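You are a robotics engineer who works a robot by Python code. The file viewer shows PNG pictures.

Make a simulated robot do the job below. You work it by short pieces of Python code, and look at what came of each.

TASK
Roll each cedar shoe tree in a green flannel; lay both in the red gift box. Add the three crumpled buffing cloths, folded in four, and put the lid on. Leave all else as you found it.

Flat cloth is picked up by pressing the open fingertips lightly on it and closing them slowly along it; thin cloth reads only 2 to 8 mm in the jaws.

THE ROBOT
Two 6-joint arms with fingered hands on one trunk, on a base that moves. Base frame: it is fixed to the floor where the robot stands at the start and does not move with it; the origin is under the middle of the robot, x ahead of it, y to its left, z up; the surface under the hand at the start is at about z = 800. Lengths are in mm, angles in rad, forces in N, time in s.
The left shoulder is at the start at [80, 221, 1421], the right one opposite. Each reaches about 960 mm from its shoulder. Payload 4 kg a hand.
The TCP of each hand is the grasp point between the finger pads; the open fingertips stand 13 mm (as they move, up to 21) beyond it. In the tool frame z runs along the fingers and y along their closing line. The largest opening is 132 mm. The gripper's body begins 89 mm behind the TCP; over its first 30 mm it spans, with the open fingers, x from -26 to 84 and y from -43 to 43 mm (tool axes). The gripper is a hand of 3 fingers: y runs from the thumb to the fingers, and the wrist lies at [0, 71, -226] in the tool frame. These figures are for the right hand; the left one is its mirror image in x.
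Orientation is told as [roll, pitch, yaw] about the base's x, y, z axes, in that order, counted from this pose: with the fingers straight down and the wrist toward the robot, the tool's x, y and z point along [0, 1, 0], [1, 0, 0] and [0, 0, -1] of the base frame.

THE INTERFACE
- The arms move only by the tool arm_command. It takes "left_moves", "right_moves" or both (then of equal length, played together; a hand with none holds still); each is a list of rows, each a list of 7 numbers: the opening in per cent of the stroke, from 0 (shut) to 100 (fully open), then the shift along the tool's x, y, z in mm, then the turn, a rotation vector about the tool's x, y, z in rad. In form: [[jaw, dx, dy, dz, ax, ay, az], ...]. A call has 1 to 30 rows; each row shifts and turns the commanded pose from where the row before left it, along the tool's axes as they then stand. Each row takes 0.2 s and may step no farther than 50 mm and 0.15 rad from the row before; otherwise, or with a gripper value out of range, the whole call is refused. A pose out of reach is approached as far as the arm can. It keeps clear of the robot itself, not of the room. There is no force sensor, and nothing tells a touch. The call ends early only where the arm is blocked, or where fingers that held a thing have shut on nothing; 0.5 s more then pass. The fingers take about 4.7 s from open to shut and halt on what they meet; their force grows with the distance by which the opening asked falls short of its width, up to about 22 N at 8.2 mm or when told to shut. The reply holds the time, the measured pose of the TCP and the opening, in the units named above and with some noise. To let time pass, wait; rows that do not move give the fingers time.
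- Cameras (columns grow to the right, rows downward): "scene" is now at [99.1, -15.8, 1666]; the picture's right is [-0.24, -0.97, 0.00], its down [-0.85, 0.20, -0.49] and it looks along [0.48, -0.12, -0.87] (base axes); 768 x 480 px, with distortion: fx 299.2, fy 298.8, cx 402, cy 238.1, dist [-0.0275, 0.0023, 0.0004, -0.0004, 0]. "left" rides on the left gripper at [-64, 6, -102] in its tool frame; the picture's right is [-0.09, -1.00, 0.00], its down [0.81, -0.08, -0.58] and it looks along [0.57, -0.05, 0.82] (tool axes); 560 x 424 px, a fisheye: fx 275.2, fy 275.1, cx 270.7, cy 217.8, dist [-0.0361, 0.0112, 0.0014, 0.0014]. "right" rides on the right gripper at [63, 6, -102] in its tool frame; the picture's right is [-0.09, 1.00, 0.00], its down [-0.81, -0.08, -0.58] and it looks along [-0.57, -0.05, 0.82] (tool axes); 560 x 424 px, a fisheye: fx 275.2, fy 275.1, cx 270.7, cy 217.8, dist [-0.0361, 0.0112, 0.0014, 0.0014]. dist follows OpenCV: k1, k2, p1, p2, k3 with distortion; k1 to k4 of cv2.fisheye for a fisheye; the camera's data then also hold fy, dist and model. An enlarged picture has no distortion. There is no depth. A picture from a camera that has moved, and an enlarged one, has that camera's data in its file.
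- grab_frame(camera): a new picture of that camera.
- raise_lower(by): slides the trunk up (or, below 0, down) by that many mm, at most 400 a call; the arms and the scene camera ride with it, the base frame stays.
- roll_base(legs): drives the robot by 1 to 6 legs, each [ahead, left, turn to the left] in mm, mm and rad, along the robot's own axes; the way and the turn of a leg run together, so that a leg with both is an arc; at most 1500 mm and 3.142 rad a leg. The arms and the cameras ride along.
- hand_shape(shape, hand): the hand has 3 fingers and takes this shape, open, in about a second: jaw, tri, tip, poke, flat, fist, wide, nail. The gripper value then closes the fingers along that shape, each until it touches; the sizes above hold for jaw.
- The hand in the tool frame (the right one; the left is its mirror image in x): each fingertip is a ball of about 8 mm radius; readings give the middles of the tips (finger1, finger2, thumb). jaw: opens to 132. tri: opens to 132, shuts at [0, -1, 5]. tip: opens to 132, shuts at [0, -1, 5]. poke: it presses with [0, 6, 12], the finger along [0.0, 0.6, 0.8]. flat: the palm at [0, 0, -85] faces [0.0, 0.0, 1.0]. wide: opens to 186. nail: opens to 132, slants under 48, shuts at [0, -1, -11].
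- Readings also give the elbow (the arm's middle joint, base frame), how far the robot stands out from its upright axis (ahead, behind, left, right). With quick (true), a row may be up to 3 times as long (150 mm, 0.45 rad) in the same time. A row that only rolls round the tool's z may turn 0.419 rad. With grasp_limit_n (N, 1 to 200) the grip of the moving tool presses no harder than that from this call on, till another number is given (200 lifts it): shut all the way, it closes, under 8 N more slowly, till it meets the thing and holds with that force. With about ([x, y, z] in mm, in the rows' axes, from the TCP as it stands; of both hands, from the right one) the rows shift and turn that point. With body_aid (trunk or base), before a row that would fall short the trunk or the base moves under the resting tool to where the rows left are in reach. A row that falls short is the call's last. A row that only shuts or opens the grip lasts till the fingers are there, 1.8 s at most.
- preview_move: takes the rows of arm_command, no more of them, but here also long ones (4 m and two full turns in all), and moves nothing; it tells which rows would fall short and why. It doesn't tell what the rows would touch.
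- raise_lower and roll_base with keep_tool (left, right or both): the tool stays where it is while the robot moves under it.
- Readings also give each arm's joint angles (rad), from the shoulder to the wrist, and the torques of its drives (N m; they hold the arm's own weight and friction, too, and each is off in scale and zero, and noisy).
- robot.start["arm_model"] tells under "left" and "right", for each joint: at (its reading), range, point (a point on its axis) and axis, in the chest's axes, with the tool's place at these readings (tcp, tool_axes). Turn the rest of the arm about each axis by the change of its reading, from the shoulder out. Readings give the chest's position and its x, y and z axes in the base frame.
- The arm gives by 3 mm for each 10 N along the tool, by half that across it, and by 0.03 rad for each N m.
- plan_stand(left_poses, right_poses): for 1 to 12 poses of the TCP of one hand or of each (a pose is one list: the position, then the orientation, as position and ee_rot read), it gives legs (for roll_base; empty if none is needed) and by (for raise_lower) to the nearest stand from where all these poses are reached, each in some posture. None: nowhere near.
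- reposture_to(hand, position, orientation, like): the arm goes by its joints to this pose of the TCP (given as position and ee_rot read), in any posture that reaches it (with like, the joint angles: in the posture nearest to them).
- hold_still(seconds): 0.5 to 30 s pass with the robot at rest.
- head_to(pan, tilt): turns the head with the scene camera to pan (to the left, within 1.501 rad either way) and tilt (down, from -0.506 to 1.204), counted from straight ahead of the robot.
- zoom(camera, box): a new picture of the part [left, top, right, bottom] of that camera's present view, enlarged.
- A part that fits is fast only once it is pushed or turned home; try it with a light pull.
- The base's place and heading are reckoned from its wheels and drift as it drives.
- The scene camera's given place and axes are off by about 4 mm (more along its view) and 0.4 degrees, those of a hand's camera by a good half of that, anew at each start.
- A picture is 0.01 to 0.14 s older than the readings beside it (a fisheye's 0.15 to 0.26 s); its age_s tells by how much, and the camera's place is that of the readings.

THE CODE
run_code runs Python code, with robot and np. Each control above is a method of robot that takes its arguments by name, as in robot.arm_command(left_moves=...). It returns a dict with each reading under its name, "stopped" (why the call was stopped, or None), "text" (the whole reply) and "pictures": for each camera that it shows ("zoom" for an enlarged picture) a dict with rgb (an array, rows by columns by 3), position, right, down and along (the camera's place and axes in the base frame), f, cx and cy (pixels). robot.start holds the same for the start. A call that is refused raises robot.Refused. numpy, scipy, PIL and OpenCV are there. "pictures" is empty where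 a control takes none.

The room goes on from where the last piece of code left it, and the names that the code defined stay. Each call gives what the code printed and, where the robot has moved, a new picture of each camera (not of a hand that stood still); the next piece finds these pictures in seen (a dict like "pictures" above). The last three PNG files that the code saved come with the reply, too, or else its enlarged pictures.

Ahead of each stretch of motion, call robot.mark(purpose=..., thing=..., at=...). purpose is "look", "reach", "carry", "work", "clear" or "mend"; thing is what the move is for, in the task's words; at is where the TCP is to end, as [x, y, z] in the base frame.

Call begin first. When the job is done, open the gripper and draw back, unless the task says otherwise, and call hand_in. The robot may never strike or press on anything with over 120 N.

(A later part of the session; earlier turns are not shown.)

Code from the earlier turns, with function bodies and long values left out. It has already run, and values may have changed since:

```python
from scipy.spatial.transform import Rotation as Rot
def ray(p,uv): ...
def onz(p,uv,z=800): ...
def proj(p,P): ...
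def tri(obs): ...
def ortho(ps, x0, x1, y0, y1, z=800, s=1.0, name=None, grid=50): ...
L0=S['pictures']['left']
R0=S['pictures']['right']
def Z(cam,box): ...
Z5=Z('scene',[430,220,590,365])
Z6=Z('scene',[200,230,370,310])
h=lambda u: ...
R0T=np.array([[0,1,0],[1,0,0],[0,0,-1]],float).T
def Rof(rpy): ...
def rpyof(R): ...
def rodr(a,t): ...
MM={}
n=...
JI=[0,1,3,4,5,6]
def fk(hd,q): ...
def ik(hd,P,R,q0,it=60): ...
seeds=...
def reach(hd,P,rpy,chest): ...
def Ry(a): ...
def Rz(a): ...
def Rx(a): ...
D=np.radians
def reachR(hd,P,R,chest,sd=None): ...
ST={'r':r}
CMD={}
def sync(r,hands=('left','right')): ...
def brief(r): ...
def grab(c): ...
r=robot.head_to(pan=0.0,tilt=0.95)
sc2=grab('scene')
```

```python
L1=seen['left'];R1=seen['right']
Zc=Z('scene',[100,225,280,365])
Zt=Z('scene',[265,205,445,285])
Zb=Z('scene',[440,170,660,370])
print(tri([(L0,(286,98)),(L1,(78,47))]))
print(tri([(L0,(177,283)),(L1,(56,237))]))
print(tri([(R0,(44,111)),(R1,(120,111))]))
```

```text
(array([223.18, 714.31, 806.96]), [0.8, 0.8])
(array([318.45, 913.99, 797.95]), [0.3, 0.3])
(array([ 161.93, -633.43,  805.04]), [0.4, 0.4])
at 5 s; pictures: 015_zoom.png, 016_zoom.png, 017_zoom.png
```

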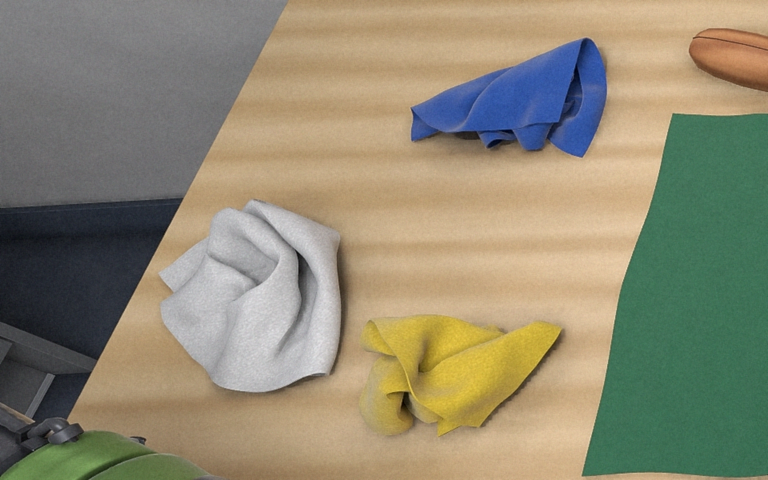

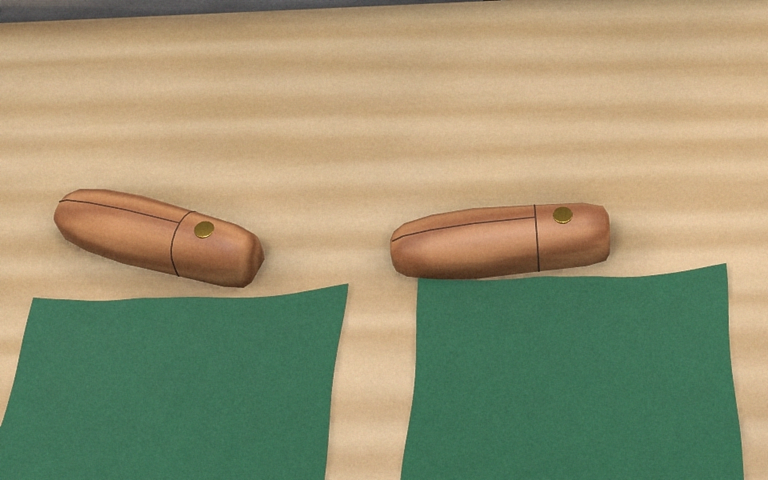

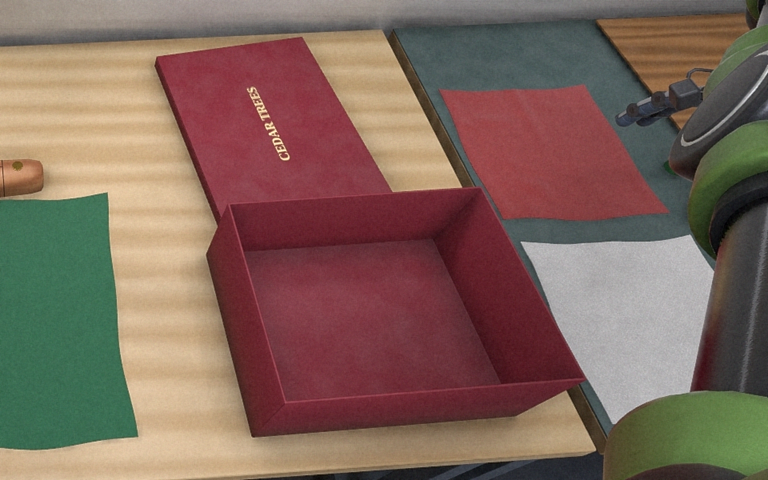

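```python
print('knobR',tri([(Zt,(562,215)),(Z6,(649,171))]))
print('crease/ring R',tri([(Zt,(535,217)),(Z6,(617,181))]))
print('toe R',tri([(Zt,(392,240)),(Z6,(456,240))]))
print('knobL',tri([(Zt,(204,230)),(Z6,(221,280))]))
print('crease/ring L',tri([(Zt,(182,221)),(Z6,(189,278))]))
print('toe L',tri([(Zt,(59,202)),(Z6,(34,277))]))
print('flannel corner',tri([(Zt,(348,283)),(Z6,(415,300))]),tri([(Zt,(33,297)),(Z6,(27,403))]))
print('box',tri([(Zb,(229,204)),(Z5,(156,127))]),tri([(Zb,(481,187)),(Z5,(499,26))]),tri([(Zb,(284,403)),(Z5,(281,426))]),tri([(Zb,(252,436)),(Z5,(248,452))]))
Zf=Z('scene',[335,225,475,370])
ortho([sc2,Zf,Zt],100,650,-150,550,s=1.6,name='o1.png')

def interp(a,b,t):
    w=Rot.from_matrix(a[1].T@b[1]).as_rotvec()
    return [a[0]+(b[0]-a[0])*t,a[1]@Rot.from_rotvec(w*t).as_matrix(),a[2]+(b[2]-a[2])*t]
def plan(left=None,right=None,v=45,w=0.135,ns=None):
    W={'left':left,'right':right}; W={k:x for k,x in W.items() if x is not None}
    n=len(next(iter(W.values()))); cur={k:list(CMD[k]) for k in W}; out={k:[] for k in W}
    for i in range(n):
        tg={}
        for k in W:
            P,R,j=W[k][i]
            tg[k]=[cur[k][0] if P is None else np.array(P,float),cur[k][1] if R is None else R,cur[k][2] if j is None else float(j)]
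        vi=v[i] if isinstance(v,(list,tuple)) else v
        m=max(max(np.linalg.norm(tg[k][0]-cur[k][0])/vi,np.linalg.norm(Rot.from_matrix(cur[k][1].T@tg[k][1]).as_rotvec())/w) for k in W)
        m=max(1,int(np.ceil(m-1e-6)))
        if ns and ns[i]: m=max(m,ns[i])
        for k in W:
            out[k]+=[interp(cur[k],tg[k],(s+1)/m) for s in range(m)]; cur[k]=tg[k]
    return out
def torows(hd,ps):
    prev=CMD[hd];rows=[]
    for p in ps:
        d=prev[1].T@(p[0]-prev[0]);w=Rot.from_matrix(prev[1].T@p[1]).as_rotvec()
        rows.append([float(np.clip(p[2],0,100))]+[float(x) for x in d]+[float(x) for x in w]);prev=p
    return rows
def check(pl,verbose=True):
    r=ST['r'];ch=np.array(r['chest position']);C=np.array(r['chest axes']).T;ok=True
    for hd,ps in pl.items():
        q=np.array(r[hd+'_joint angles']);m=MM[hd];mg=9;wz=0;worst=0;dq=0;qs=[]
        for i,p in enumerate(ps):
            q2,e=ik(hd,C.T@(p[0]-ch),C.T@p[1],q);dq=max(dq,np.abs(q2-q).max());q=q2;qs.append(q)
            a=np.minimum(q-m['rng'][:,0],m['rng'][:,1]-q);a[2]=9
            if a.min()<mg: mg=a.min();mi=(i,int(a.argmin()))
            if e>1.5: ok=False;print(hd,'row',i,'short',round(e,1),q)
            pts=fk(hd,q)[2]@C.T+ch
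            for pt in pts[2:]:
                if pt[0]>450 : wz=max(wz,pt[2])
        if verbose: print(hd,len(ps),'rows; least margin',round(mg,2),mi,'max dq',round(dq,2),'end q',q,'highest joint near shelf',round(wz))
    return ok
def preview(pl):
    if len(next(iter(pl.values())))>30: pl={k:x[1::2] for k,x in pl.items()}
    r=robot.preview_move(**{k+'_moves':torows(k,x) for k,x in pl.items()});print(r['text'][:900]);return r
def run(pl,show=True,**kw):
    n=len(next(iter(pl.values())))
    nch=int(np.ceil(n/30));sz=int(np.ceil(n/nch))
    for i in range(0,n,sz):
        r=robot.arm_command(**{k+'_moves':torows(k,x[i:i+sz]) for k,x in pl.items()},**kw)
        ST['r']=r
        for k in pl: CMD[k]=list(pl[k][min(n,i+sz)-1])
        if r['stopped']:
            print('STOPPED',r['stopped']);print(r['text'][:600]);brief(r);sync(r,list(pl));raise RuntimeError('stopped')
    if show: brief(r)
    return r
def go(left=None,right=None,v=45,w=0.135,ns=None,show=True,**kw):
    pl=plan(left,right,v,w,ns)
    if not check(pl,verbose=False): raise RuntimeError('unreachable')
    return run(pl,show,**kw)
def YP(yaw,pitch=0,roll=0):
    # degrees; pitch/roll lean about the horizontal axes that go with yaw
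    return Rz(D(yaw))@Ry(D(pitch))@Rx(D(roll))@R0T
J=lambda mm: mm/1.318
```

```text
knobR (array([538.75,  62.77, 839.82]), [0.2, 0.2])
crease/ring R (array([533.61,  84.43, 844.62]), [0.5, 0.5])
toe R (array([526.57, 200.47, 822.51]), [0.4, 0.4])
knobL (array([524.46, 348.06, 840.86]), [0.9, 0.9])
crease/ring L (array([523.18, 361.69, 855.4 ]), [1.1, 1.1])
toe L (array([567.56, 480.79, 819.53]), [0.9, 0.9])
flannel corner (array([498.17, 236.07, 802.62]), [0.4, 0.4]) (array([483.6 , 486.1 , 806.11]), [0.9, 0.9])
box (array([ 416.84, -204.79,  928.85]), [0.6, 0.6]) (array([ 437.14, -525.35,  935.58]), [0.2, 0.2]) (array([ 168.07, -218.48,  937.43]), [0.5, 0.5]) (array([ 168.14, -220.37,  805.5 ]), [0.4, 0.4])
at 5 s; pictures: o1.png
```

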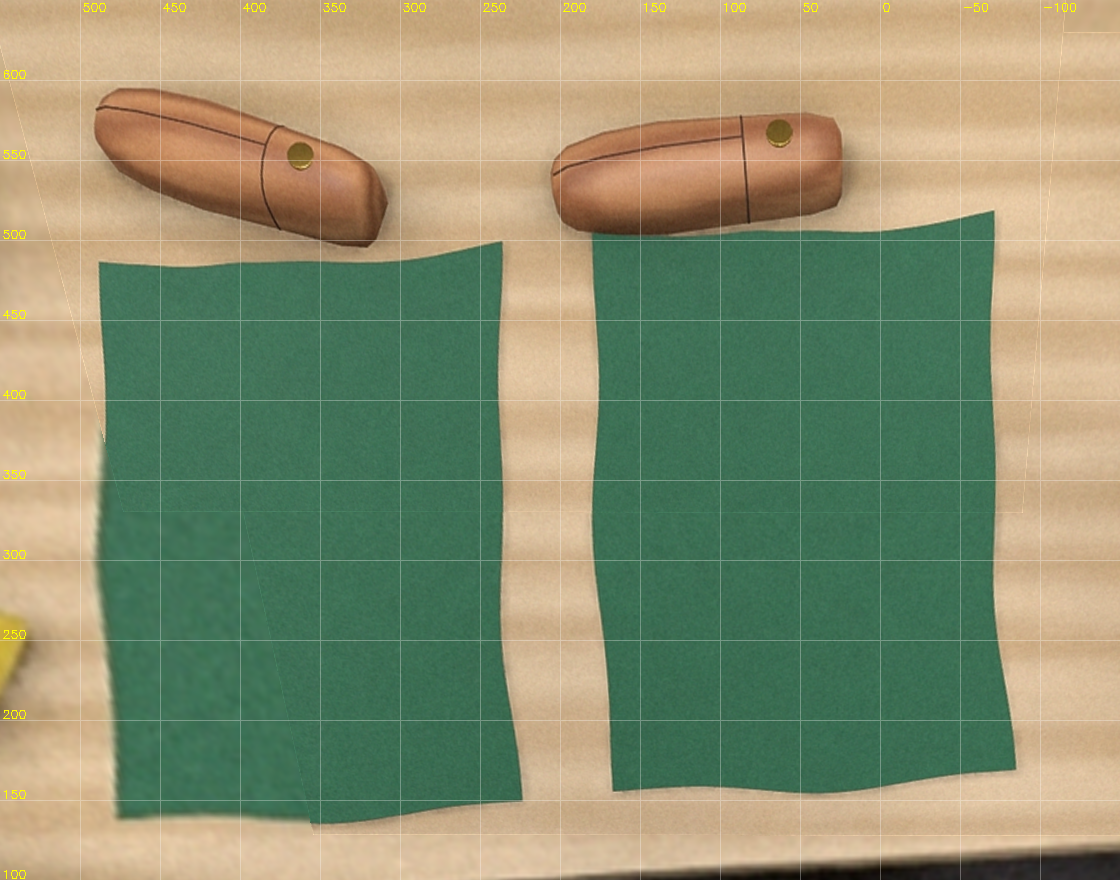

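```python
yawT=184.2-360
pl=plan(right=[([360,-450,1050],YP(-60,-8),None),([390,-170,1020],YP(-125,0),None),([470,60,950],YP(-168,8),J(95)),([515,112,905],YP(yawT,10),J(95))])
print(check(pl)); preview(pl);
print(YP(yawT,10)[:,2])
```

```text
right row 0 short 71.1 [ 0.72  1.09  0.    0.62 -0.47 -2.01 -0.78]
right row 1 short 120.6 [ 0.7   1.    0.    0.84 -0.41 -2.01 -0.66]
right row 2 short 166.3 [ 0.68  0.93  0.    1.03 -0.33 -2.01 -0.5 ]
right row 3 short 210.3 [ 0.66  0.86  0.    1.22 -0.22 -2.01 -0.3 ]
right row 4 short 247.8 [ 0.65  0.8   0.    1.4  -0.05 -2.01 -0.03]
right row 5 short 261.5 [ 0.67  0.74  0.    1.53  0.2  -2.01  0.3 ]
right row 6 short 246.7 [ 0.67  0.69  0.    1.59  0.41 -2.01  0.61]
right row 7 short 221.3 [ 0.65  0.64  0.    1.64  0.56 -2.01  0.87]
right row 8 short 190.5 [ 0.6   0.59  0.    1.65  0.68 -2.01  1.11]
right row 9 short 158.8 [ 0.55  0.55  0.    1.69  0.75 -2.01  1.31]
right row 10 short 126.7 [ 0.5   0.5   0.    1.73  0.8  -2.01  1.49]
right row 11 short 94.3 [ 0.44  0.45  0.    1.77  0.81 -2.01  1.65]
right row 12 short 61.8 [ 0.38  0.4   0.    1.82  0.81 -2.01  1.79]
right row 13 short 29.6 [ 0.32  0.36  0.    1.86  0.78 -2.01  1.93]
right row 21 short 35.7 [-0.36  0.3   0.    1.69 -0.03 -1.18  3.  ]
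right row 22 short 85.1 [-0.45  0.36  0.    1.57 -0.2  -1.11  3.  ]
right row 23 short 117.9 [-0.49  0.44  0.    1.38 -0.31 -1.02  3.  ]
right row 24 short 157.2 [-0.53  0.56  0.    1.14 -0.43 -0.93  3.  ]
right 25 rows; least margin 0.0 (0, 5) max dq 0.39 end q [-0.53  0.56  0.    1.14 -0.43 -0.93  3.  ] highest joint near shelf 1086
False
right hand would fall short: row 1, 2, 3, 4, 5, 6, 7, 8, 9, 10, 11, 12, 13, 14, 15, 16, 17, 18, 19, 20, 21, 22, 23, 25 (row 1: joint 3 at its end (1 is at the shoulder); short by 18.0 mm and 0.087 rad; another posture of the arm reaches the last pose; with body_aid the robot looks for a place from which the rows are in reach)
right fingertips at the last pose, as now bent (base frame): [[442.0, 96.0, 888.0], [440.0, 120.0, 888.0], [587.0, 119.0, 915.0]]
[ 0.17  0.01 -0.98]
at 5 s; pictures: scene
```

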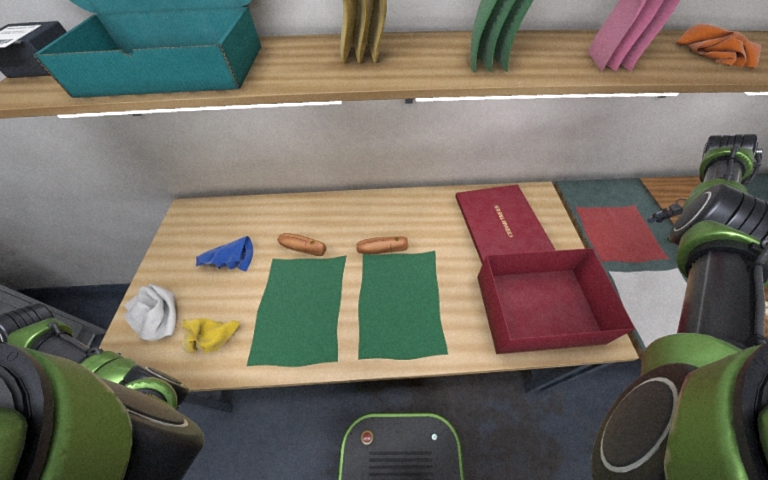

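```python
def chest():
    r=ST['r'];return np.array(r['chest position']),np.array(r['chest axes']).T
def wfk(hd,q):
    ch,C=chest();p,R,pts,_=fk(hd,q);return C@p+ch,C@R,pts@C.T+ch
def wik(hd,P,R,q0):
    ch,C=chest();return ik(hd,C.T@(np.array(P,float)-ch),C.T@R,q0,it=150)
def jpath(hd,P,R,jaw,seed,n=None,bump=0,start=None,q0=None,v=44,w=0.135):
    start=start or CMD[hd]
    q0=np.array(ST['r'][hd+'_joint angles']) if q0 is None else q0
    q0,_=wik(hd,start[0],start[1],q0)
    q1,e=wik(hd,P,R,seed); assert e<1.5,('ik',e,q1)
    jaw=start[2] if jaw is None else jaw
    N=400;ts=np.linspace(0,1,N+1);ps=[]
    a=wfk(hd,q0);b=wfk(hd,q1);e0=start[0]-a[0];e1=np.array(P,float)-b[0]
    w0=Rot.from_matrix(a[1].T@start[1]).as_rotvec();w1=Rot.from_matrix(b[1].T@R).as_rotvec()
    for t in ts:
        p,Rr,_=wfk(hd,q0+(q1-q0)*t)
        ps.append([p+e0*(1-t)+e1*t+np.array([0,0,bump*4*t*(1-t)]),Rr@Rot.from_rotvec(w0*(1-t)+w1*t).as_matrix(),start[2]+(jaw-start[2])*t])
    c=np.r_[0,np.cumsum([max(np.linalg.norm(ps[i+1][0]-ps[i][0])/v,np.linalg.norm(Rot.from_matrix(ps[i][1].T@ps[i+1][1]).as_rotvec())/w) for i in range(N)])]
    m=max(int(np.ceil(c[-1])),n or 1)
    idx=[min(N,int(np.searchsorted(c,c[-1]*(i+1)/m-1e-9))) for i in range(m)];idx[-1]=N
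    return [ps[i] for i in idx],q1
def showp(hd,ps,step=3):
    q=np.array(ST['r'][hd+'_joint angles'])
    for i,p in enumerate(ps):
        q,e=wik(hd,p[0],p[1],q)
        if i%step==0 or i==len(ps)-1: print(i,p[0].round(),np.degrees(rpyof(p[1])).round(),'wrist',wfk(hd,q)[2][4].round(),'elbow',wfk(hd,q)[2][2].round())
ps,q1=jpath('right',[515,112,905],YP(184.2,10),J(95),[-0.5,0.6,0,1.0,0,-0.9,-2.6],bump=40)
print(q1);showp('right',ps);pl={'right':ps};print(check(pl));preview(pl);
```

```text
[-0.52  0.51  0.    1.19 -0.43 -0.92 -2.57]
0 [ 409. -629. 1057.] [ 1. -2.  7.] wrist [ 471. -623. 1285.] elbow [ 209. -409. 1350.]
3 [ 487. -545. 1042.] [ 1. -7. 29.] wrist [ 525. -530. 1275.] elbow [ 229. -356. 1297.]
6 [ 543. -450. 1026.] [  0. -11.  52.] wrist [ 561. -430. 1261.] elbow [ 241. -303. 1265.]
9 [ 578. -351. 1009.] [ -2. -13.  74.] wrist [ 577. -330. 1244.] elbow [ 242. -251. 1236.]
12 [ 595. -251.  990.] [ -4. -12.  97.] wrist [ 575. -230. 1224.] elbow [ 232. -201. 1208.]
15 [ 594. -153.  969.] [ -6.  -9. 120.] wrist [ 555. -133. 1201.] elbow [ 213. -156. 1181.]
18 [579. -59. 947.] [ -6.  -4. 142.] wrist [ 520.  -44. 1175.] elbow [ 184. -118. 1156.]
21 [552.  30. 925.] [ -4.   3. 163.] wrist [ 469.   37. 1146.] elbow [ 148.  -88. 1132.]
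24 [515. 112. 905.] [  -0.   10. -176.] wrist [ 407.  104. 1115.] elbow [ 108.  -68. 1111.]
right 25 rows; least margin 0.06 (1, 5) max dq 0.12 end q [-0.52  0.51  0.    1.19 -0.43 -0.92 -2.57] highest joint near shelf 1285
True
every row is in reach
right fingertips at the last pose, as now bent (base frame): [[441.0, 96.0, 888.0], [440.0, 120.0, 888.0], [587.0, 119.0, 915.0]]
at 5 s; pictures: scene
```

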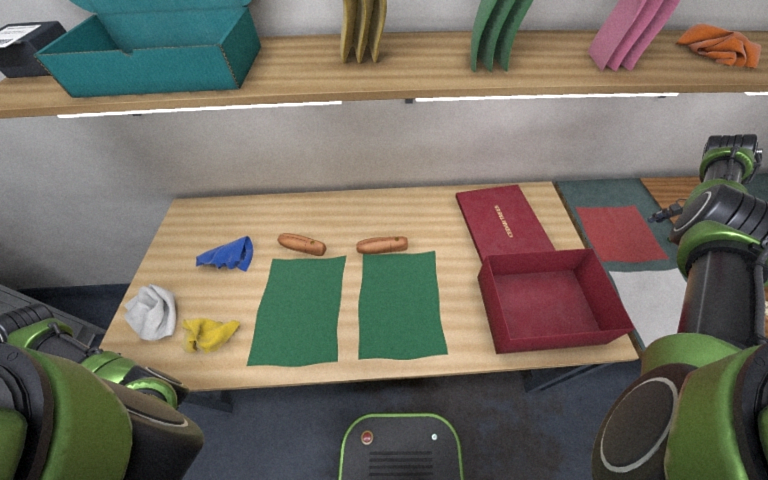

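```python
ps,q1=jpath('right',[515,112,905],YP(184.2,10),J(90),[-0.5,0.6,0,1.0,0,-0.9,-2.6],bump=10)
robot.mark(purpose='reach',thing='right cedar shoe tree',at=[532,113,826])
r=run({'right':ps})
R2=grab('right')
ortho([R2],400,650,-100,300,z=822,s=2.5,name='o1.png');
```

```text
t=11.2 stopped=None base=[-158.5, 44.7, -0.002] chest=[-154.2, 48.4, 1420.9]
 left: p=[74.2, 792.7, 887.5] rot=[-0.002, 0.002, 0.0] w=131.8 q=[1.175, 0.538, 0.0, 1.134, -0.677, -1.901, -1.325]
    err=[ 0.   0.9 -0.8] tips=[[-11.9, 74.3, 5.0], [12.4, 74.2, 4.7], [-0.6, -76.4, 3.8]] tq=[0.19, 15.43, 0.96, 8.57, -0.59, 0.3, 0.02]
 right: p=[512.5, 113.8, 906.0] rot=[0.002, 0.169, -3.067] w=90.1 q=[-0.527, 0.494, 0.0, 1.213, -0.428, -0.935, -2.573]
    err=[-2.5  1.8  1. ] tips=[[11.8, 53.0, 5.1], [-11.5, 53.1, 4.5], [0.3, -54.5, 3.4]] tq=[0.14, 20.28, -2.22, 7.12, -0.31, 0.43, -0.23]
at 11 s; pictures: scene, right, o1.png
```

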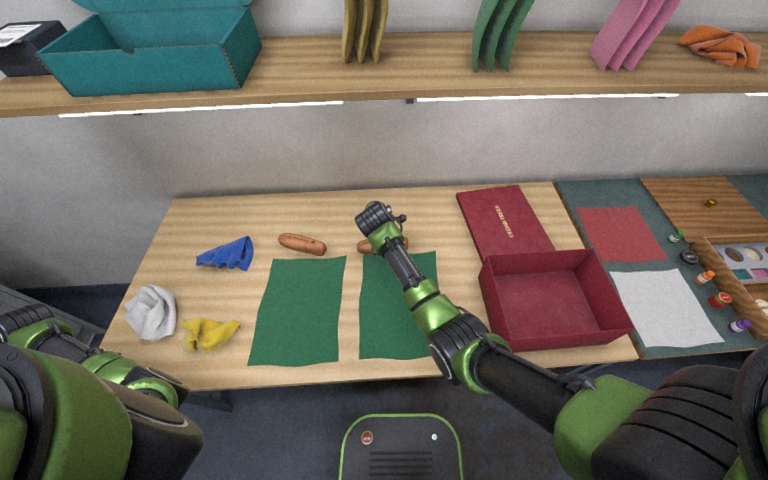

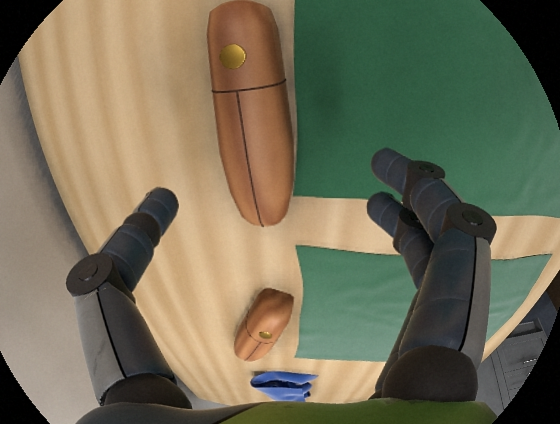

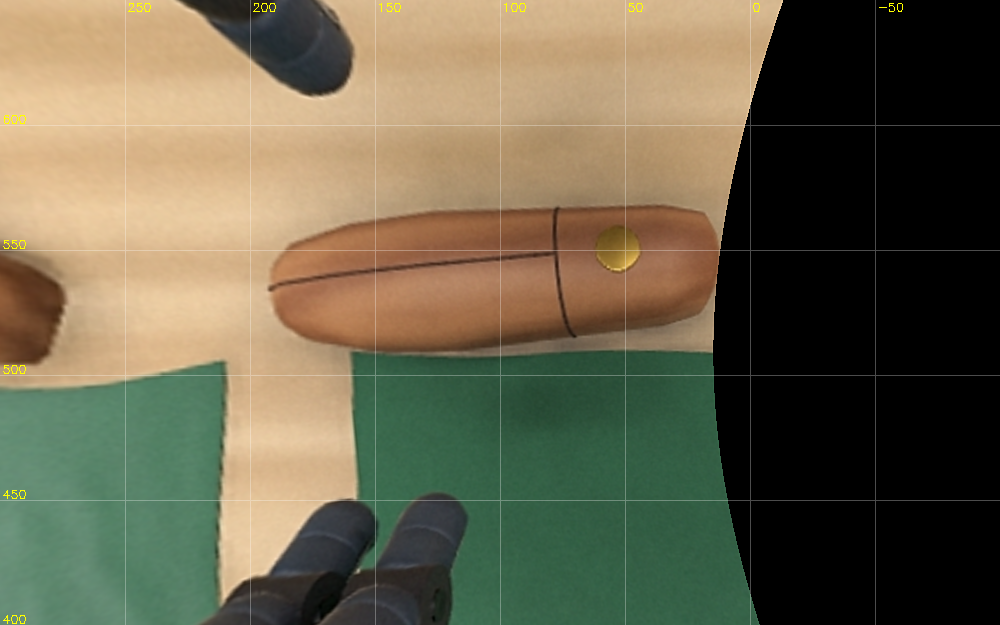

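```python
Zr=Z('right',[190,0,400,270])
print(onz(R2,[(294,195),(296,245),(301,357)],801))
sc3=grab('scene')
print(onz(Zt,[(418,279),(348,283),(33,297)],801))
for k in ('position','right','down','along'): print(k,sc3[k]*1, sc2[k])
print('knob',tri([(R2,(232.5,56)),(Zt,(562,215))]),onz(R2,(232.5,56),841))
# finger tips in hand camera as a check of its calibration
r=ST['r'];Rr=Rof(r['right_ee_rot']);tp=np.array(r['right_fingertips'])@Rr.T+r['right_position']
print(proj(R2,tp))
```

```text
[[510.04 171.77 801.  ]
 [506.27 228.9  801.  ]
 [485.04 480.86 801.  ]]
[[502.67 179.67 801.  ]
 [498.94 236.07 801.  ]
 [486.13 487.8  801.  ]]
position [ -50.3   48.8 1673.2] [ -49.9   45.3 1673.2]
right [-0. -1.  0.] [-0. -1.  0.]
down [-0.81  0.   -0.58] [-0.81  0.   -0.58]
along [ 0.58 -0.   -0.81] [ 0.58 -0.   -0.81]
knob (array([549.97,  57.95, 823.58]), [5.0, 5.0]) [544.51  52.6  841.  ]
[[383.46 167.11]
 [378.64 210.57]
 [157.56 208.88]]
at 11 s; pictures: 026_zoom.png
```

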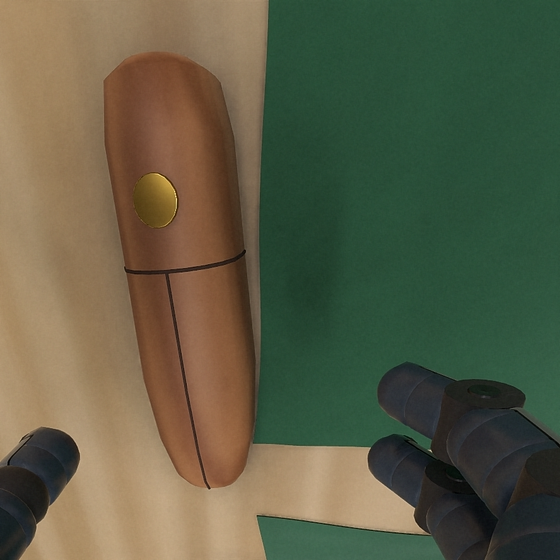

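```python
sync(ST['r'],['right'])
pl=plan(right=[([537,103,865],YP(183.5,3),J(80)),([540,102,826],YP(183.5,0),J(80))],v=25)
print(check(pl))
r=run(pl)
r=go(right=[(None,None,J(40))],grasp_limit_n=12)
```

```text
right 4 rows; least margin 0.42 (0, 6) max dq 0.21 end q [-0.46  0.79  0.    0.5  -0.41 -0.67 -2.5 ] highest joint near shelf 1087
True
t=12.7 stopped=None base=[-158.5, 44.7, -0.002] chest=[-153.9, 48.4, 1420.9]
 left: p=[74.1, 792.7, 887.6] rot=[-0.002, 0.002, 0.0] w=131.8 q=[1.175, 0.538, 0.0, 1.136, -0.677, -1.902, -1.326]
    err=[-0.1  0.9 -0.7] tips=[[-11.9, 74.3, 5.0], [12.4, 74.2, 4.7], [-0.6, -76.4, 3.8]] tq=[0.08, 15.12, 1.03, 8.51, -0.6, 0.32, 0.0]
 right: p=[541.1, 101.9, 825.9] rot=[0.0, 0.007, -3.082] w=80.0 q=[-0.463, 0.761, 0.0, 0.555, -0.408, -0.691, -2.505]
    err=[ 1.1 -0.1 -0.1] tips=[[11.7, 47.7, 4.6], [-12.2, 48.0, 5.4], [0.9, -48.5, 4.0]] tq=[-0.39, 23.95, -2.51, 6.66, -0.26, 0.34, -0.14]
t=14.0 stopped=None base=[-158.4, 44.7, -0.002] chest=[-153.8, 48.5, 1420.9]
 left: p=[74.2, 792.7, 887.5] rot=[-0.002, 0.002, 0.0] w=131.8 q=[1.175, 0.538, 0.0, 1.136, -0.677, -1.901, -1.326]
    err=[ 0.   0.9 -0.8] tips=[[-11.9, 74.3, 5.0], [12.4, 74.2, 4.7], [-0.6, -76.4, 3.8]] tq=[0.12, 15.11, 0.93, 8.5, -0.57, 0.31, -0.01]
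 right: p=[541.0, 102.0, 825.7] rot=[0.0, 0.007, -3.082] w=47.2 q=[-0.463, 0.761, 0.0, 0.555, -0.408, -0.691, -2.505]
    err=[ 1.   0.  -0.3] tips=[[11.0, 30.0, 4.6], [-11.3, 31.2, 5.3], [-0.6, -32.1, 4.2]] tq=[-0.28, 24.67, -2.66, 6.37, -0.15, 0.39, -0.21]
at 14 s; pictures: scene, right
```

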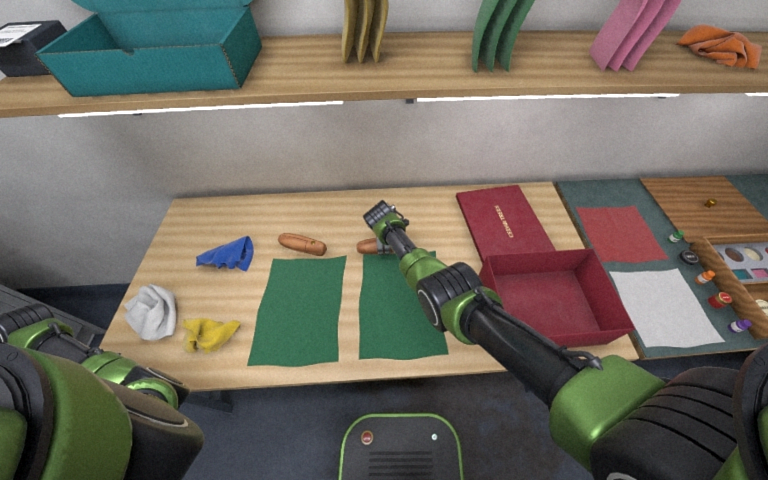

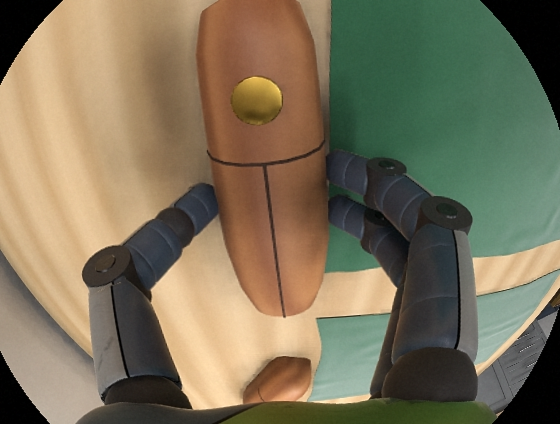

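```python
R3=seen['right']
def intool(p,uv,hd,xplane,r=None):
    r=r or ST['r'];Rr=Rof(r[hd+'_ee_rot']);o=Rr.T@(p['position']-r[hd+'_position']);d=ray(p,uv)@Rr
    return o+d*((xplane-o[0])/d[:,0])[:,None]
print('finger1 joints',intool(R3,[(445,212),(386,165),(430,370)],'right',22))
print('thumb joints',intool(R3,[(105,265),(135,395)],'right',11))
print('knob',tri([(R2,(232.5,56)),(R3,(257,100))]))
print('ring/crease',tri([(R2,(237,92.5)),(R3,(265,165))]))
print('toe',tri([(R2,(263,226)),(R3,(284,316))]))
print('flannel corner',tri([(R2,(296,245)),(R3,(316,318))]))
```

```text
finger1 joints [[ 22.    52.86 -46.16]
 [ 22.    45.44 -14.26]
 [ 22.    28.46 -88.47]]
thumb joints [[ 11.   -53.9  -46.59]
 [ 11.   -27.11 -87.67]]
knob (array([542.33,  52.5 , 848.18]), [0.1, 0.1])
ring/crease (array([541.41,  75.39, 844.75]), [0.4, 0.4])
toe (array([534.22, 192.2 , 822.29]), [0.2, 0.2])
flannel corner (array([506.73, 230.59, 799.45]), [0.4, 0.4])
at 14 s; pictures: none, as the robot has not moved
```

```python
robot.mark(purpose='carry',thing='right cedar shoe tree',at=[361,45,827.5])
r=go(right=[([530,99,850],None,None),([375,49,852],YP(182),None),([361,45,836],None,None),([361,45,827.5],None,None)],v=[20,40,20,8])
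robot.mark(purpose='clear',thing='right cedar shoe tree',at=[365,45,880])
r=go(right=[(None,None,J(64))],show=False)
r=go(right=[([368,42,885],None,None)],v=30)
R4=grab('right')
ortho([R4],250,560,-130,230,z=801,s=2.5,name='o1.png');
```

```text
t=16.6 stopped=None base=[-158.5, 44.7, -0.002] chest=[-154.9, 48.0, 1420.8]
 left: p=[74.2, 792.6, 887.6] rot=[-0.002, 0.002, 0.0] w=131.8 q=[1.173, 0.539, 0.0, 1.133, -0.677, -1.901, -1.323]
    err=[ 0.   0.8 -0.7] tips=[[-11.9, 74.3, 5.0], [12.4, 74.2, 4.7], [-0.6, -76.4, 3.8]] tq=[0.09, 15.5, 0.98, 8.09, -0.59, 0.34, 0.04]
 right: p=[360.9, 44.7, 826.9] rot=[-0.002, 0.002, -3.103] w=47.2 q=[-0.532, 0.113, 0.0, 1.571, -0.354, -1.07, -2.574]
    err=[-0.1 -0.3 -0.6] tips=[[11.0, 30.0, 4.6], [-11.3, 31.2, 5.3], [-0.6, -32.1, 4.2]] tq=[0.22, 15.37, -2.39, 6.78, -0.36, 0.55, -0.16]
t=18.9 stopped=None base=[-158.5, 44.7, -0.002] chest=[-154.9, 48.1, 1420.8]
 left: p=[74.2, 792.7, 887.5] rot=[-0.002, 0.002, 0.0] w=131.8 q=[1.173, 0.539, 0.0, 1.131, -0.677, -1.901, -1.323]
    err=[ 0.   0.9 -0.8] tips=[[-11.9, 74.3, 5.0], [12.4, 74.2, 4.7], [-0.6, -76.4, 3.8]] tq=[0.11, 15.16, 1.08, 8.75, -0.6, 0.28, -0.02]
 right: p=[367.8, 41.3, 884.6] rot=[-0.002, 0.003, -3.103] w=63.2 q=[-0.517, 0.136, 0.0, 1.71, -0.319, -1.216, -2.649]
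    err=[-0.2 -0.7 -0.4] tips=[[11.7, 39.7, 4.9], [-11.2, 39.7, 4.3], [0.0, -40.7, 4.5]] tq=[0.03, 14.78, -2.41, 6.73, -0.2, 0.35, -0.17]
at 19 s; pictures: scene, right, o1.png
```

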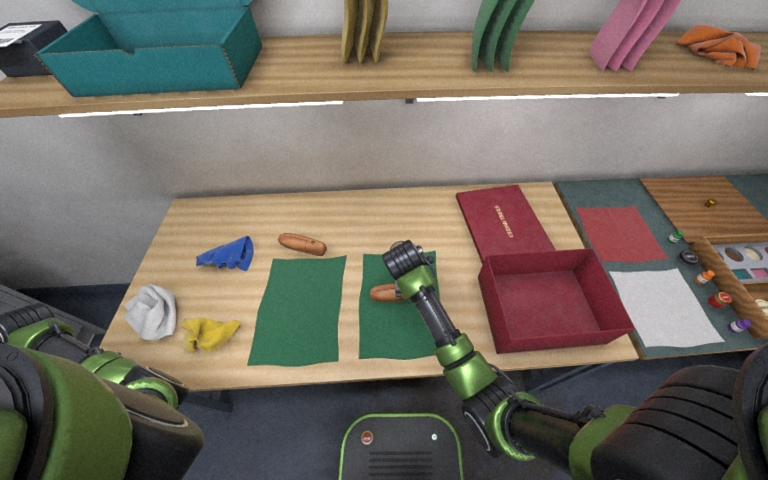

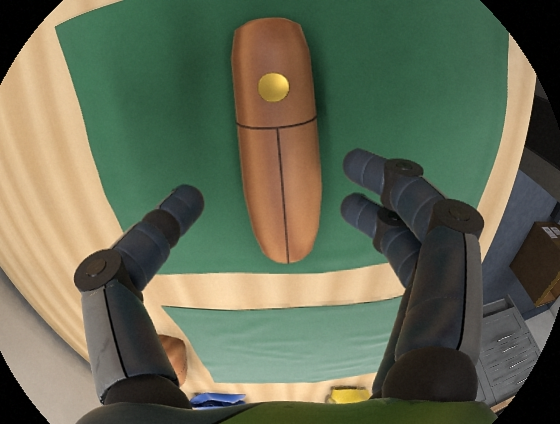

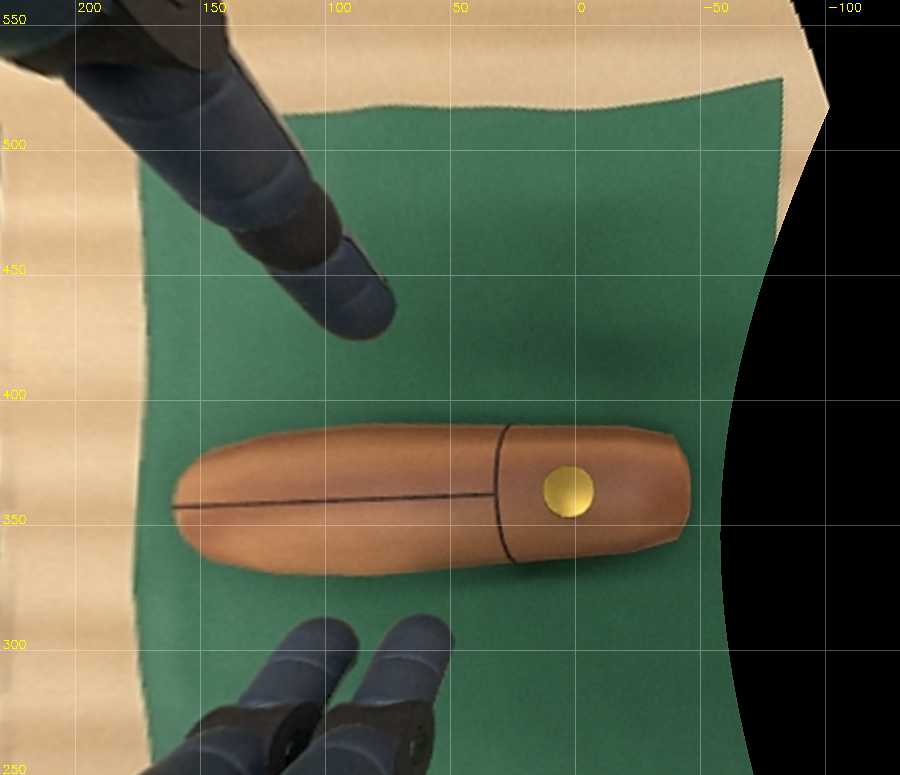

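```python
sync(ST['r'])
psL,qL=jpath('left',[484,124,850],YP(182),J(28),[-0.25,0.6,0,1.0,0,-0.9,2.7],bump=70)
print(qL);showp('left',psL)
n=len(psL)
plR=plan(right=[([430,-10,885],YP(182),J(45)),([486,-32,850],YP(182),J(28))],ns=[7,7])['right']
plR=[list(CMD['right'])]*0+plR+[plR[-1]]*(n-len(plR))
pl={'left':psL,'right':plR};print(check(pl));preview(pl);
```

```text
Traceback (most recent call last):
  File "code19", line 3, in <module>
    psL,qL=jpath('left',[484,124,850],YP(182),J(28),[-0.25,0.6,0,1.0,0,-0.9,2.7],bump=70)
           ~~~~~^^^^^^^^^^^^^^^^^^^^^^^^^^^^^^^^^^^^^^^^^^^^^^^^^^^^^^^^^^^^^^^^^^^^^^^^^
  File "code13", line 12, in jpath
    q1,e=wik(hd,P,R,seed); assert e<1.5,('ik',e,q1)
                                  ^^^^^
AssertionError: ('ik', np.float64(115.88455388881673), array([-0.29,  0.39,  0.  ,  1.27, -0.25, -1.01,  3.  ]))
at 19 s; pictures: none, as the robot has not moved
```

```python
psL,qL=jpath('left',[484,124,850],YP(182),J(28),[-0.25,0.6,0,1.0,0,-0.9,-2.7],bump=70)
print(qL);showp('left',psL)
n=len(psL)
plR=plan(right=[([430,-10,885],YP(182),J(45)),([486,-32,850],YP(182),J(28))],ns=[7,7])['right']
plR=plR+[plR[-1]]*(n-len(plR))
pl={'left':psL,'right':plR};print(check(pl));preview(pl);
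```

```text
[-0.29  0.36  0.    1.29 -0.25 -1.   -2.75]
0 [111. 781. 895.] [-1. -1. -8.] wrist [ 176.  776. 1123.] elbow [  22.  469. 1117.]
3 [209. 734. 913.] [ -3.  -5. -29.] wrist [ 257.  719. 1144.] elbow [  52.  444. 1113.]
6 [293. 670. 925.] [ -3.  -8. -51.] wrist [ 325.  649. 1158.] elbow [  78.  415. 1110.]
9 [364. 592. 930.] [ -2. -10. -74.] wrist [ 381.  568. 1164.] elbow [  97.  382. 1107.]
12 [420. 503. 927.] [ -1. -11. -97.] wrist [ 421.  477. 1162.] elbow [ 108.  346. 1102.]
15 [460. 407. 916.] [   0.  -10. -119.] wrist [ 443.  381. 1151.] elbow [ 111.  309. 1097.]
18 [483. 304. 898.] [   1.   -7. -142.] wrist [ 448.  283. 1131.] elbow [ 106.  273. 1092.]
21 [490. 197. 872.] [   1.   -3. -164.] wrist [ 433.  185. 1101.] elbow [  94.  240. 1087.]
23 [484. 124. 850.] [   0.    0. -178.] wrist [ 413.  122. 1076.] elbow [  84.  220. 1084.]
left 24 rows; least margin 0.12 (0, 5) max dq 0.08 end q [-0.29  0.36  0.    1.29 -0.25 -1.   -2.75] highest joint near shelf 1094
right 24 rows; least margin 0.15 (13, 6) max dq 0.04 end q [-0.27  0.36  0.    1.29 -0.18 -0.98 -2.85] highest joint near shelf 1027
True
every row is in reach
left fingertips at the last pose, as now bent (base frame): [[409.0, 132.0, 845.0], [409.0, 108.0, 845.0], [558.0, 125.0, 847.0]]
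right fingertips at the last pose, as now bent (base frame): [[446.0, -45.0, 845.0], [446.0, -21.0, 845.0], [527.0, -31.0, 846.0]]
at 19 s; pictures: scene
```

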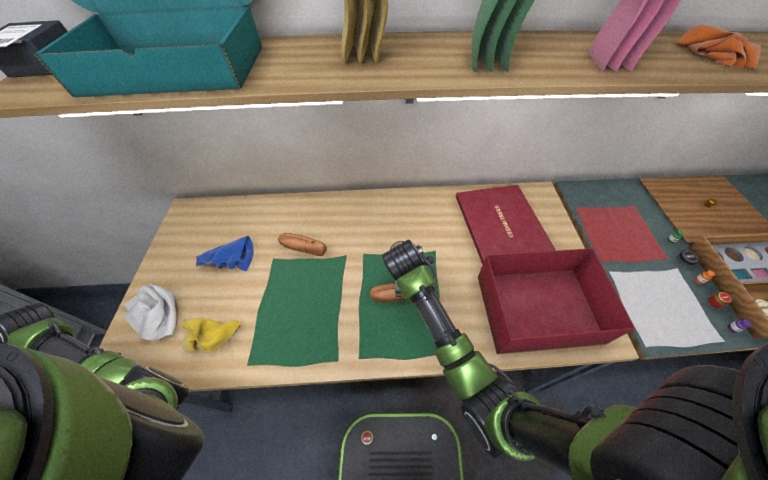

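```python
robot.mark(purpose='reach',thing='right green flannel, far edge',at=[485,46,813])
r=run(pl)
La=grab('left');Ra=grab('right')
ortho([La],400,580,-130,230,z=801,s=2.5,name='o1.png');ortho([Ra],400,580,-130,230,z=801,s=2.5,name='o2.png');
```

```text
t=24.9 stopped=None base=[-158.5, 44.7, -0.002] chest=[-153.3, 45.4, 1420.9]
 left: p=[483.2, 123.0, 850.4] rot=[0.0, 0.0, -3.103] w=26.9 q=[-0.291, 0.349, 0.0, 1.319, -0.25, -1.011, -2.751]
    err=[-0.8 -1.   0.4] tips=[[-12.3, 22.1, 4.4], [12.5, 20.6, 5.2], [0.5, -23.0, 3.4]] tq=[0.0, 12.89, 0.97, 9.47, -0.28, 0.74, -0.03]
 right: p=[485.8, -32.2, 850.3] rot=[-0.004, 0.0, -3.112] w=26.9 q=[-0.279, 0.353, 0.0, 1.316, -0.19, -0.99, -2.843]
    err=[-0.2 -0.2  0.3] tips=[[12.0, 22.5, 5.6], [-11.6, 21.3, 4.9], [0.5, -22.9, 4.4]] tq=[-0.67, 19.34, -2.49, 6.24, -0.24, 0.37, -0.11]
at 25 s; pictures: scene, right, left, o1.png, o2.png
```

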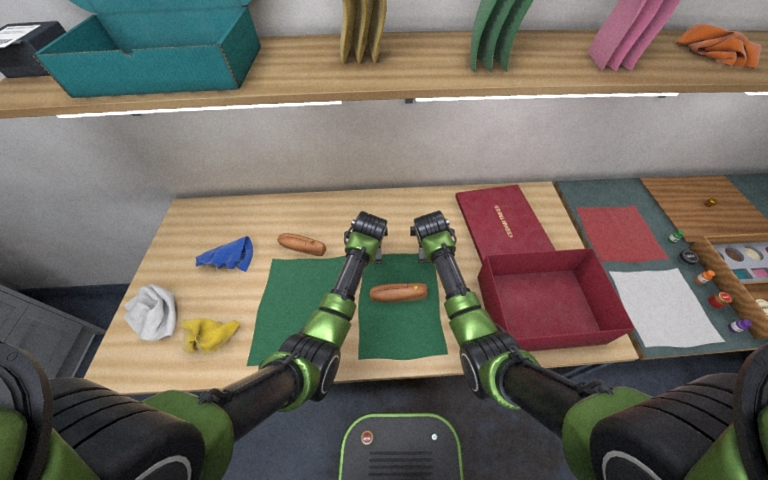

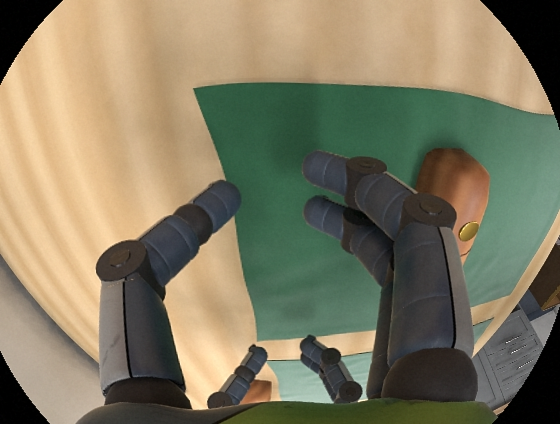

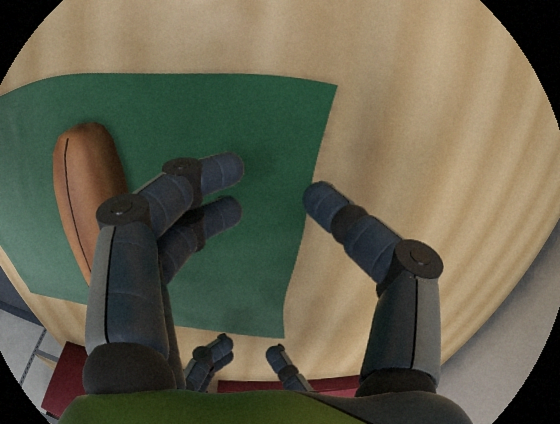

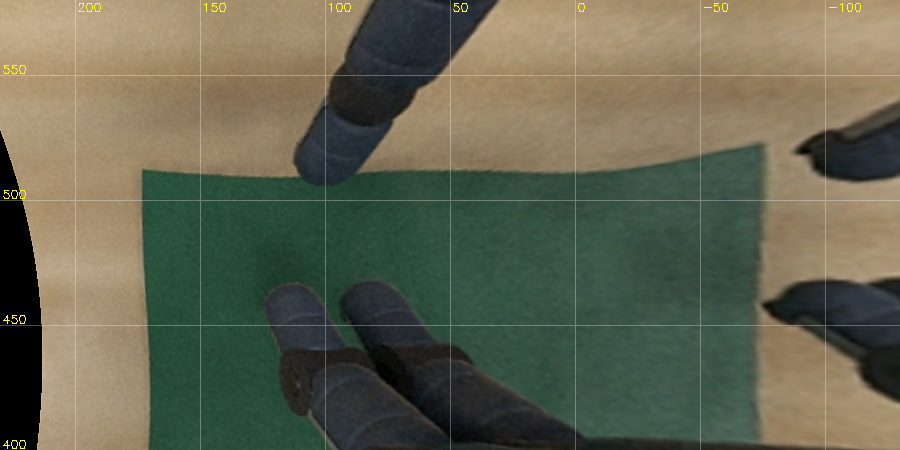

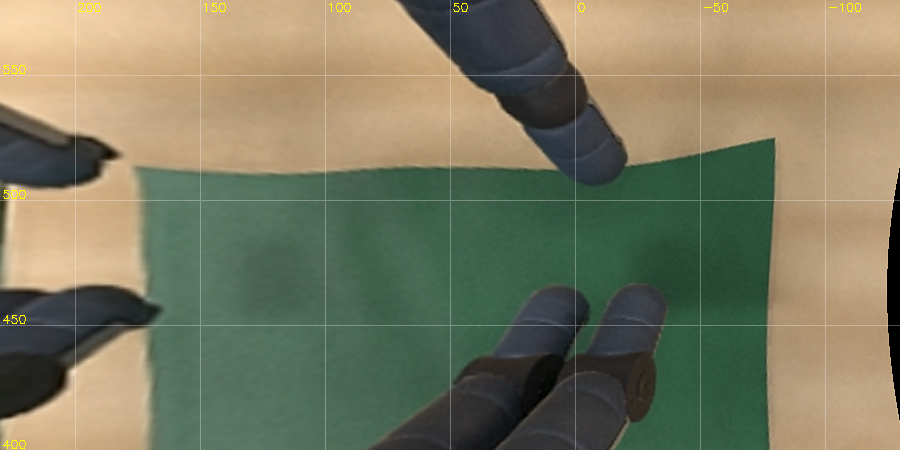

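```python
print(tri([(La,(337,86)),(Ra,(257,339))]),tri([(La,(284,339)),(Ra,(194,88))]))
print(tri([(R4,(56,27)),(Ra,(194,88))]))
sync(ST['r'])
r=go(left=[([479,123,825],YP(182),None),([479,123,816],None,None)],right=[([485,-32,825],YP(182),None),([485,-32,816],None,None)],v=[15,6])
r=go(left=[([479,123,813],None,None)],right=[([485,-32,813],None,None)],v=3)
```

```text
(array([512.71, 172.57, 800.25]), [0.2, 0.2]) (array([524.18, -79.47, 800.08]), [0.3, 0.3])
(array([522.87, -80.02, 805.9 ]), [0.1, 0.1])
t=26.1 stopped=None base=[-158.5, 44.7, -0.002] chest=[-153.4, 45.5, 1420.9]
 left: p=[478.9, 122.8, 816.6] rot=[0.0, -0.002, -3.112] w=26.9 q=[-0.293, 0.344, 0.0, 1.23, -0.262, -0.918, -2.73]
    err=[-0.1 -0.2  0.6] tips=[[-12.3, 22.1, 4.4], [12.5, 22.7, 4.9], [0.5, -23.0, 3.4]] tq=[-0.06, 12.71, 0.94, 8.87, -0.39, 0.86, 0.07]
 right: p=[485.3, -31.8, 815.8] rot=[0.005, 0.0, -3.103] w=26.9 q=[-0.283, 0.361, 0.0, 1.203, -0.208, -0.89, -2.824]
    err=[ 0.3  0.2 -0.2] tips=[[12.0, 22.5, 5.6], [-11.6, 21.3, 4.9], [0.5, -22.9, 4.4]] tq=[-0.44, 17.35, -2.18, 6.68, -0.27, 0.53, -0.1]
t=26.6 stopped=None base=[-158.4, 44.7, -0.002] chest=[-154.1, 45.4, 1421.1]
 left: p=[478.6, 122.6, 814.9] rot=[0.0, 0.0, -3.112] w=27.3 q=[-0.293, 0.344, 0.0, 1.223, -0.264, -0.909, -2.728]
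    err=[-0.4 -0.4  1.9] tips=[[-12.3, 22.1, 4.4], [12.5, 22.7, 4.9], [0.5, -23.0, 3.4]] tq=[0.03, 12.5, 0.87, 7.8, -0.27, 0.8, 0.07]
 right: p=[485.3, -31.8, 815.3] rot=[0.005, 0.002, -3.103] w=27.3 q=[-0.283, 0.361, 0.0, 1.199, -0.209, -0.883, -2.824]
    err=[0.3 0.2 2.3] tips=[[12.0, 22.5, 5.6], [-11.9, 22.2, 5.3], [0.5, -22.9, 4.4]] tq=[-0.45, 16.69, -2.17, 5.25, -0.1, 0.3, -0.06]
at 27 s; pictures: scene, right, left
```

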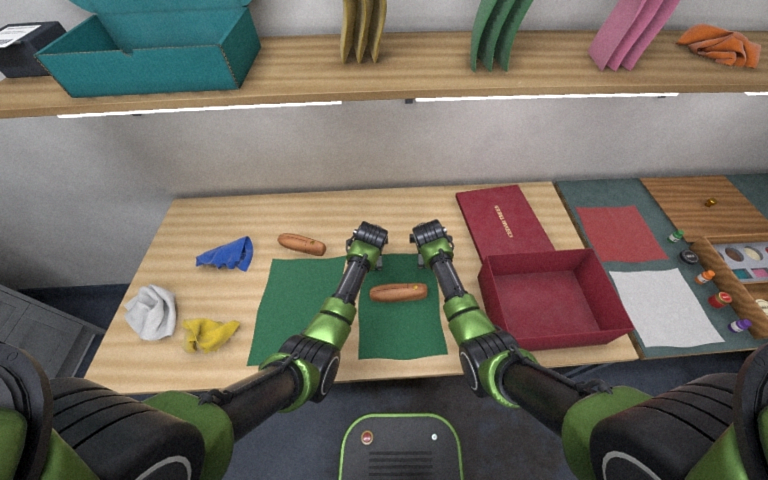

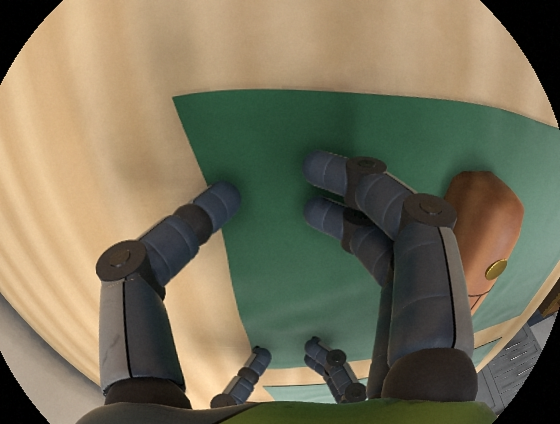

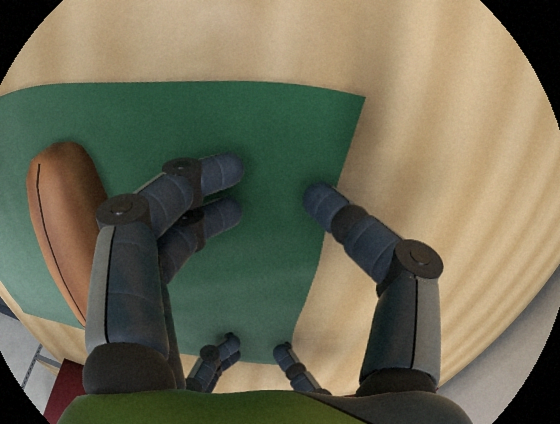

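```python
robot.mark(purpose='work',thing='right green flannel, pinch its edge',at=[482,46,813])
r=go(left=[(None,YP(182,-1.5),J(20)),(None,None,J(13)),(None,None,0)],right=[(None,YP(182,-1.5),J(20)),(None,None,J(13)),(None,None,0)],grasp_limit_n=20)
r=go(left=[([470,123,835],None,None)],right=[([474,-32,835],None,None)],v=12)
```

```text
t=28.0 stopped=None base=[-158.5, 44.7, -0.002] chest=[-153.6, 45.5, 1420.9]
 left: p=[478.7, 123.3, 813.5] rot=[-0.002, -0.026, -3.112] w=9.4 q=[-0.288, 0.361, 0.0, 1.201, -0.248, -0.927, -2.74]
    err=[-0.3  0.3  0.5] tips=[[-12.1, 7.3, 2.2], [12.0, 7.6, 2.7], [-0.6, -4.0, -1.3]] tq=[0.17, 12.68, 1.08, 9.21, -0.41, 0.67, -0.03]
 right: p=[484.9, -31.6, 813.0] rot=[0.004, -0.024, -3.103] w=9.4 q=[-0.281, 0.377, 0.0, 1.176, -0.197, -0.899, -2.831]
    err=[-0.1  0.4  0. ] tips=[[11.9, 6.9, 3.6], [-12.2, 6.6, 2.9], [0.2, -4.9, -1.0]] tq=[0.38, 17.93, -2.26, 6.65, -0.35, 0.49, -0.18]
t=29.1 stopped=None base=[-158.5, 44.7, -0.002] chest=[-153.6, 45.4, 1420.9]
 left: p=[469.7, 122.7, 835.3] rot=[0.0, -0.026, -3.112] w=7.0 q=[-0.295, 0.33, 0.0, 1.311, -0.239, -1.005, -2.754]
    err=[-0.3 -0.3  0.3] tips=[[-11.9, 5.9, 3.3], [12.0, 7.6, 2.7], [-0.4, -4.0, -0.3]] tq=[0.32, 12.83, 0.92, 9.37, -0.41, 0.67, -0.08]
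 right: p=[473.6, -32.0, 834.3] rot=[0.004, -0.024, -3.103] w=6.2 q=[-0.286, 0.337, 0.0, 1.297, -0.19, -0.981, -2.843]
    err=[-0.4  0.  -0.7] tips=[[12.2, 5.5, 2.6], [-12.2, 6.6, 2.9], [1.0, -4.6, 0.0]] tq=[0.22, 18.42, -2.23, 7.41, -0.27, 0.33, -0.25]
at 29 s; pictures: scene, right, left
```

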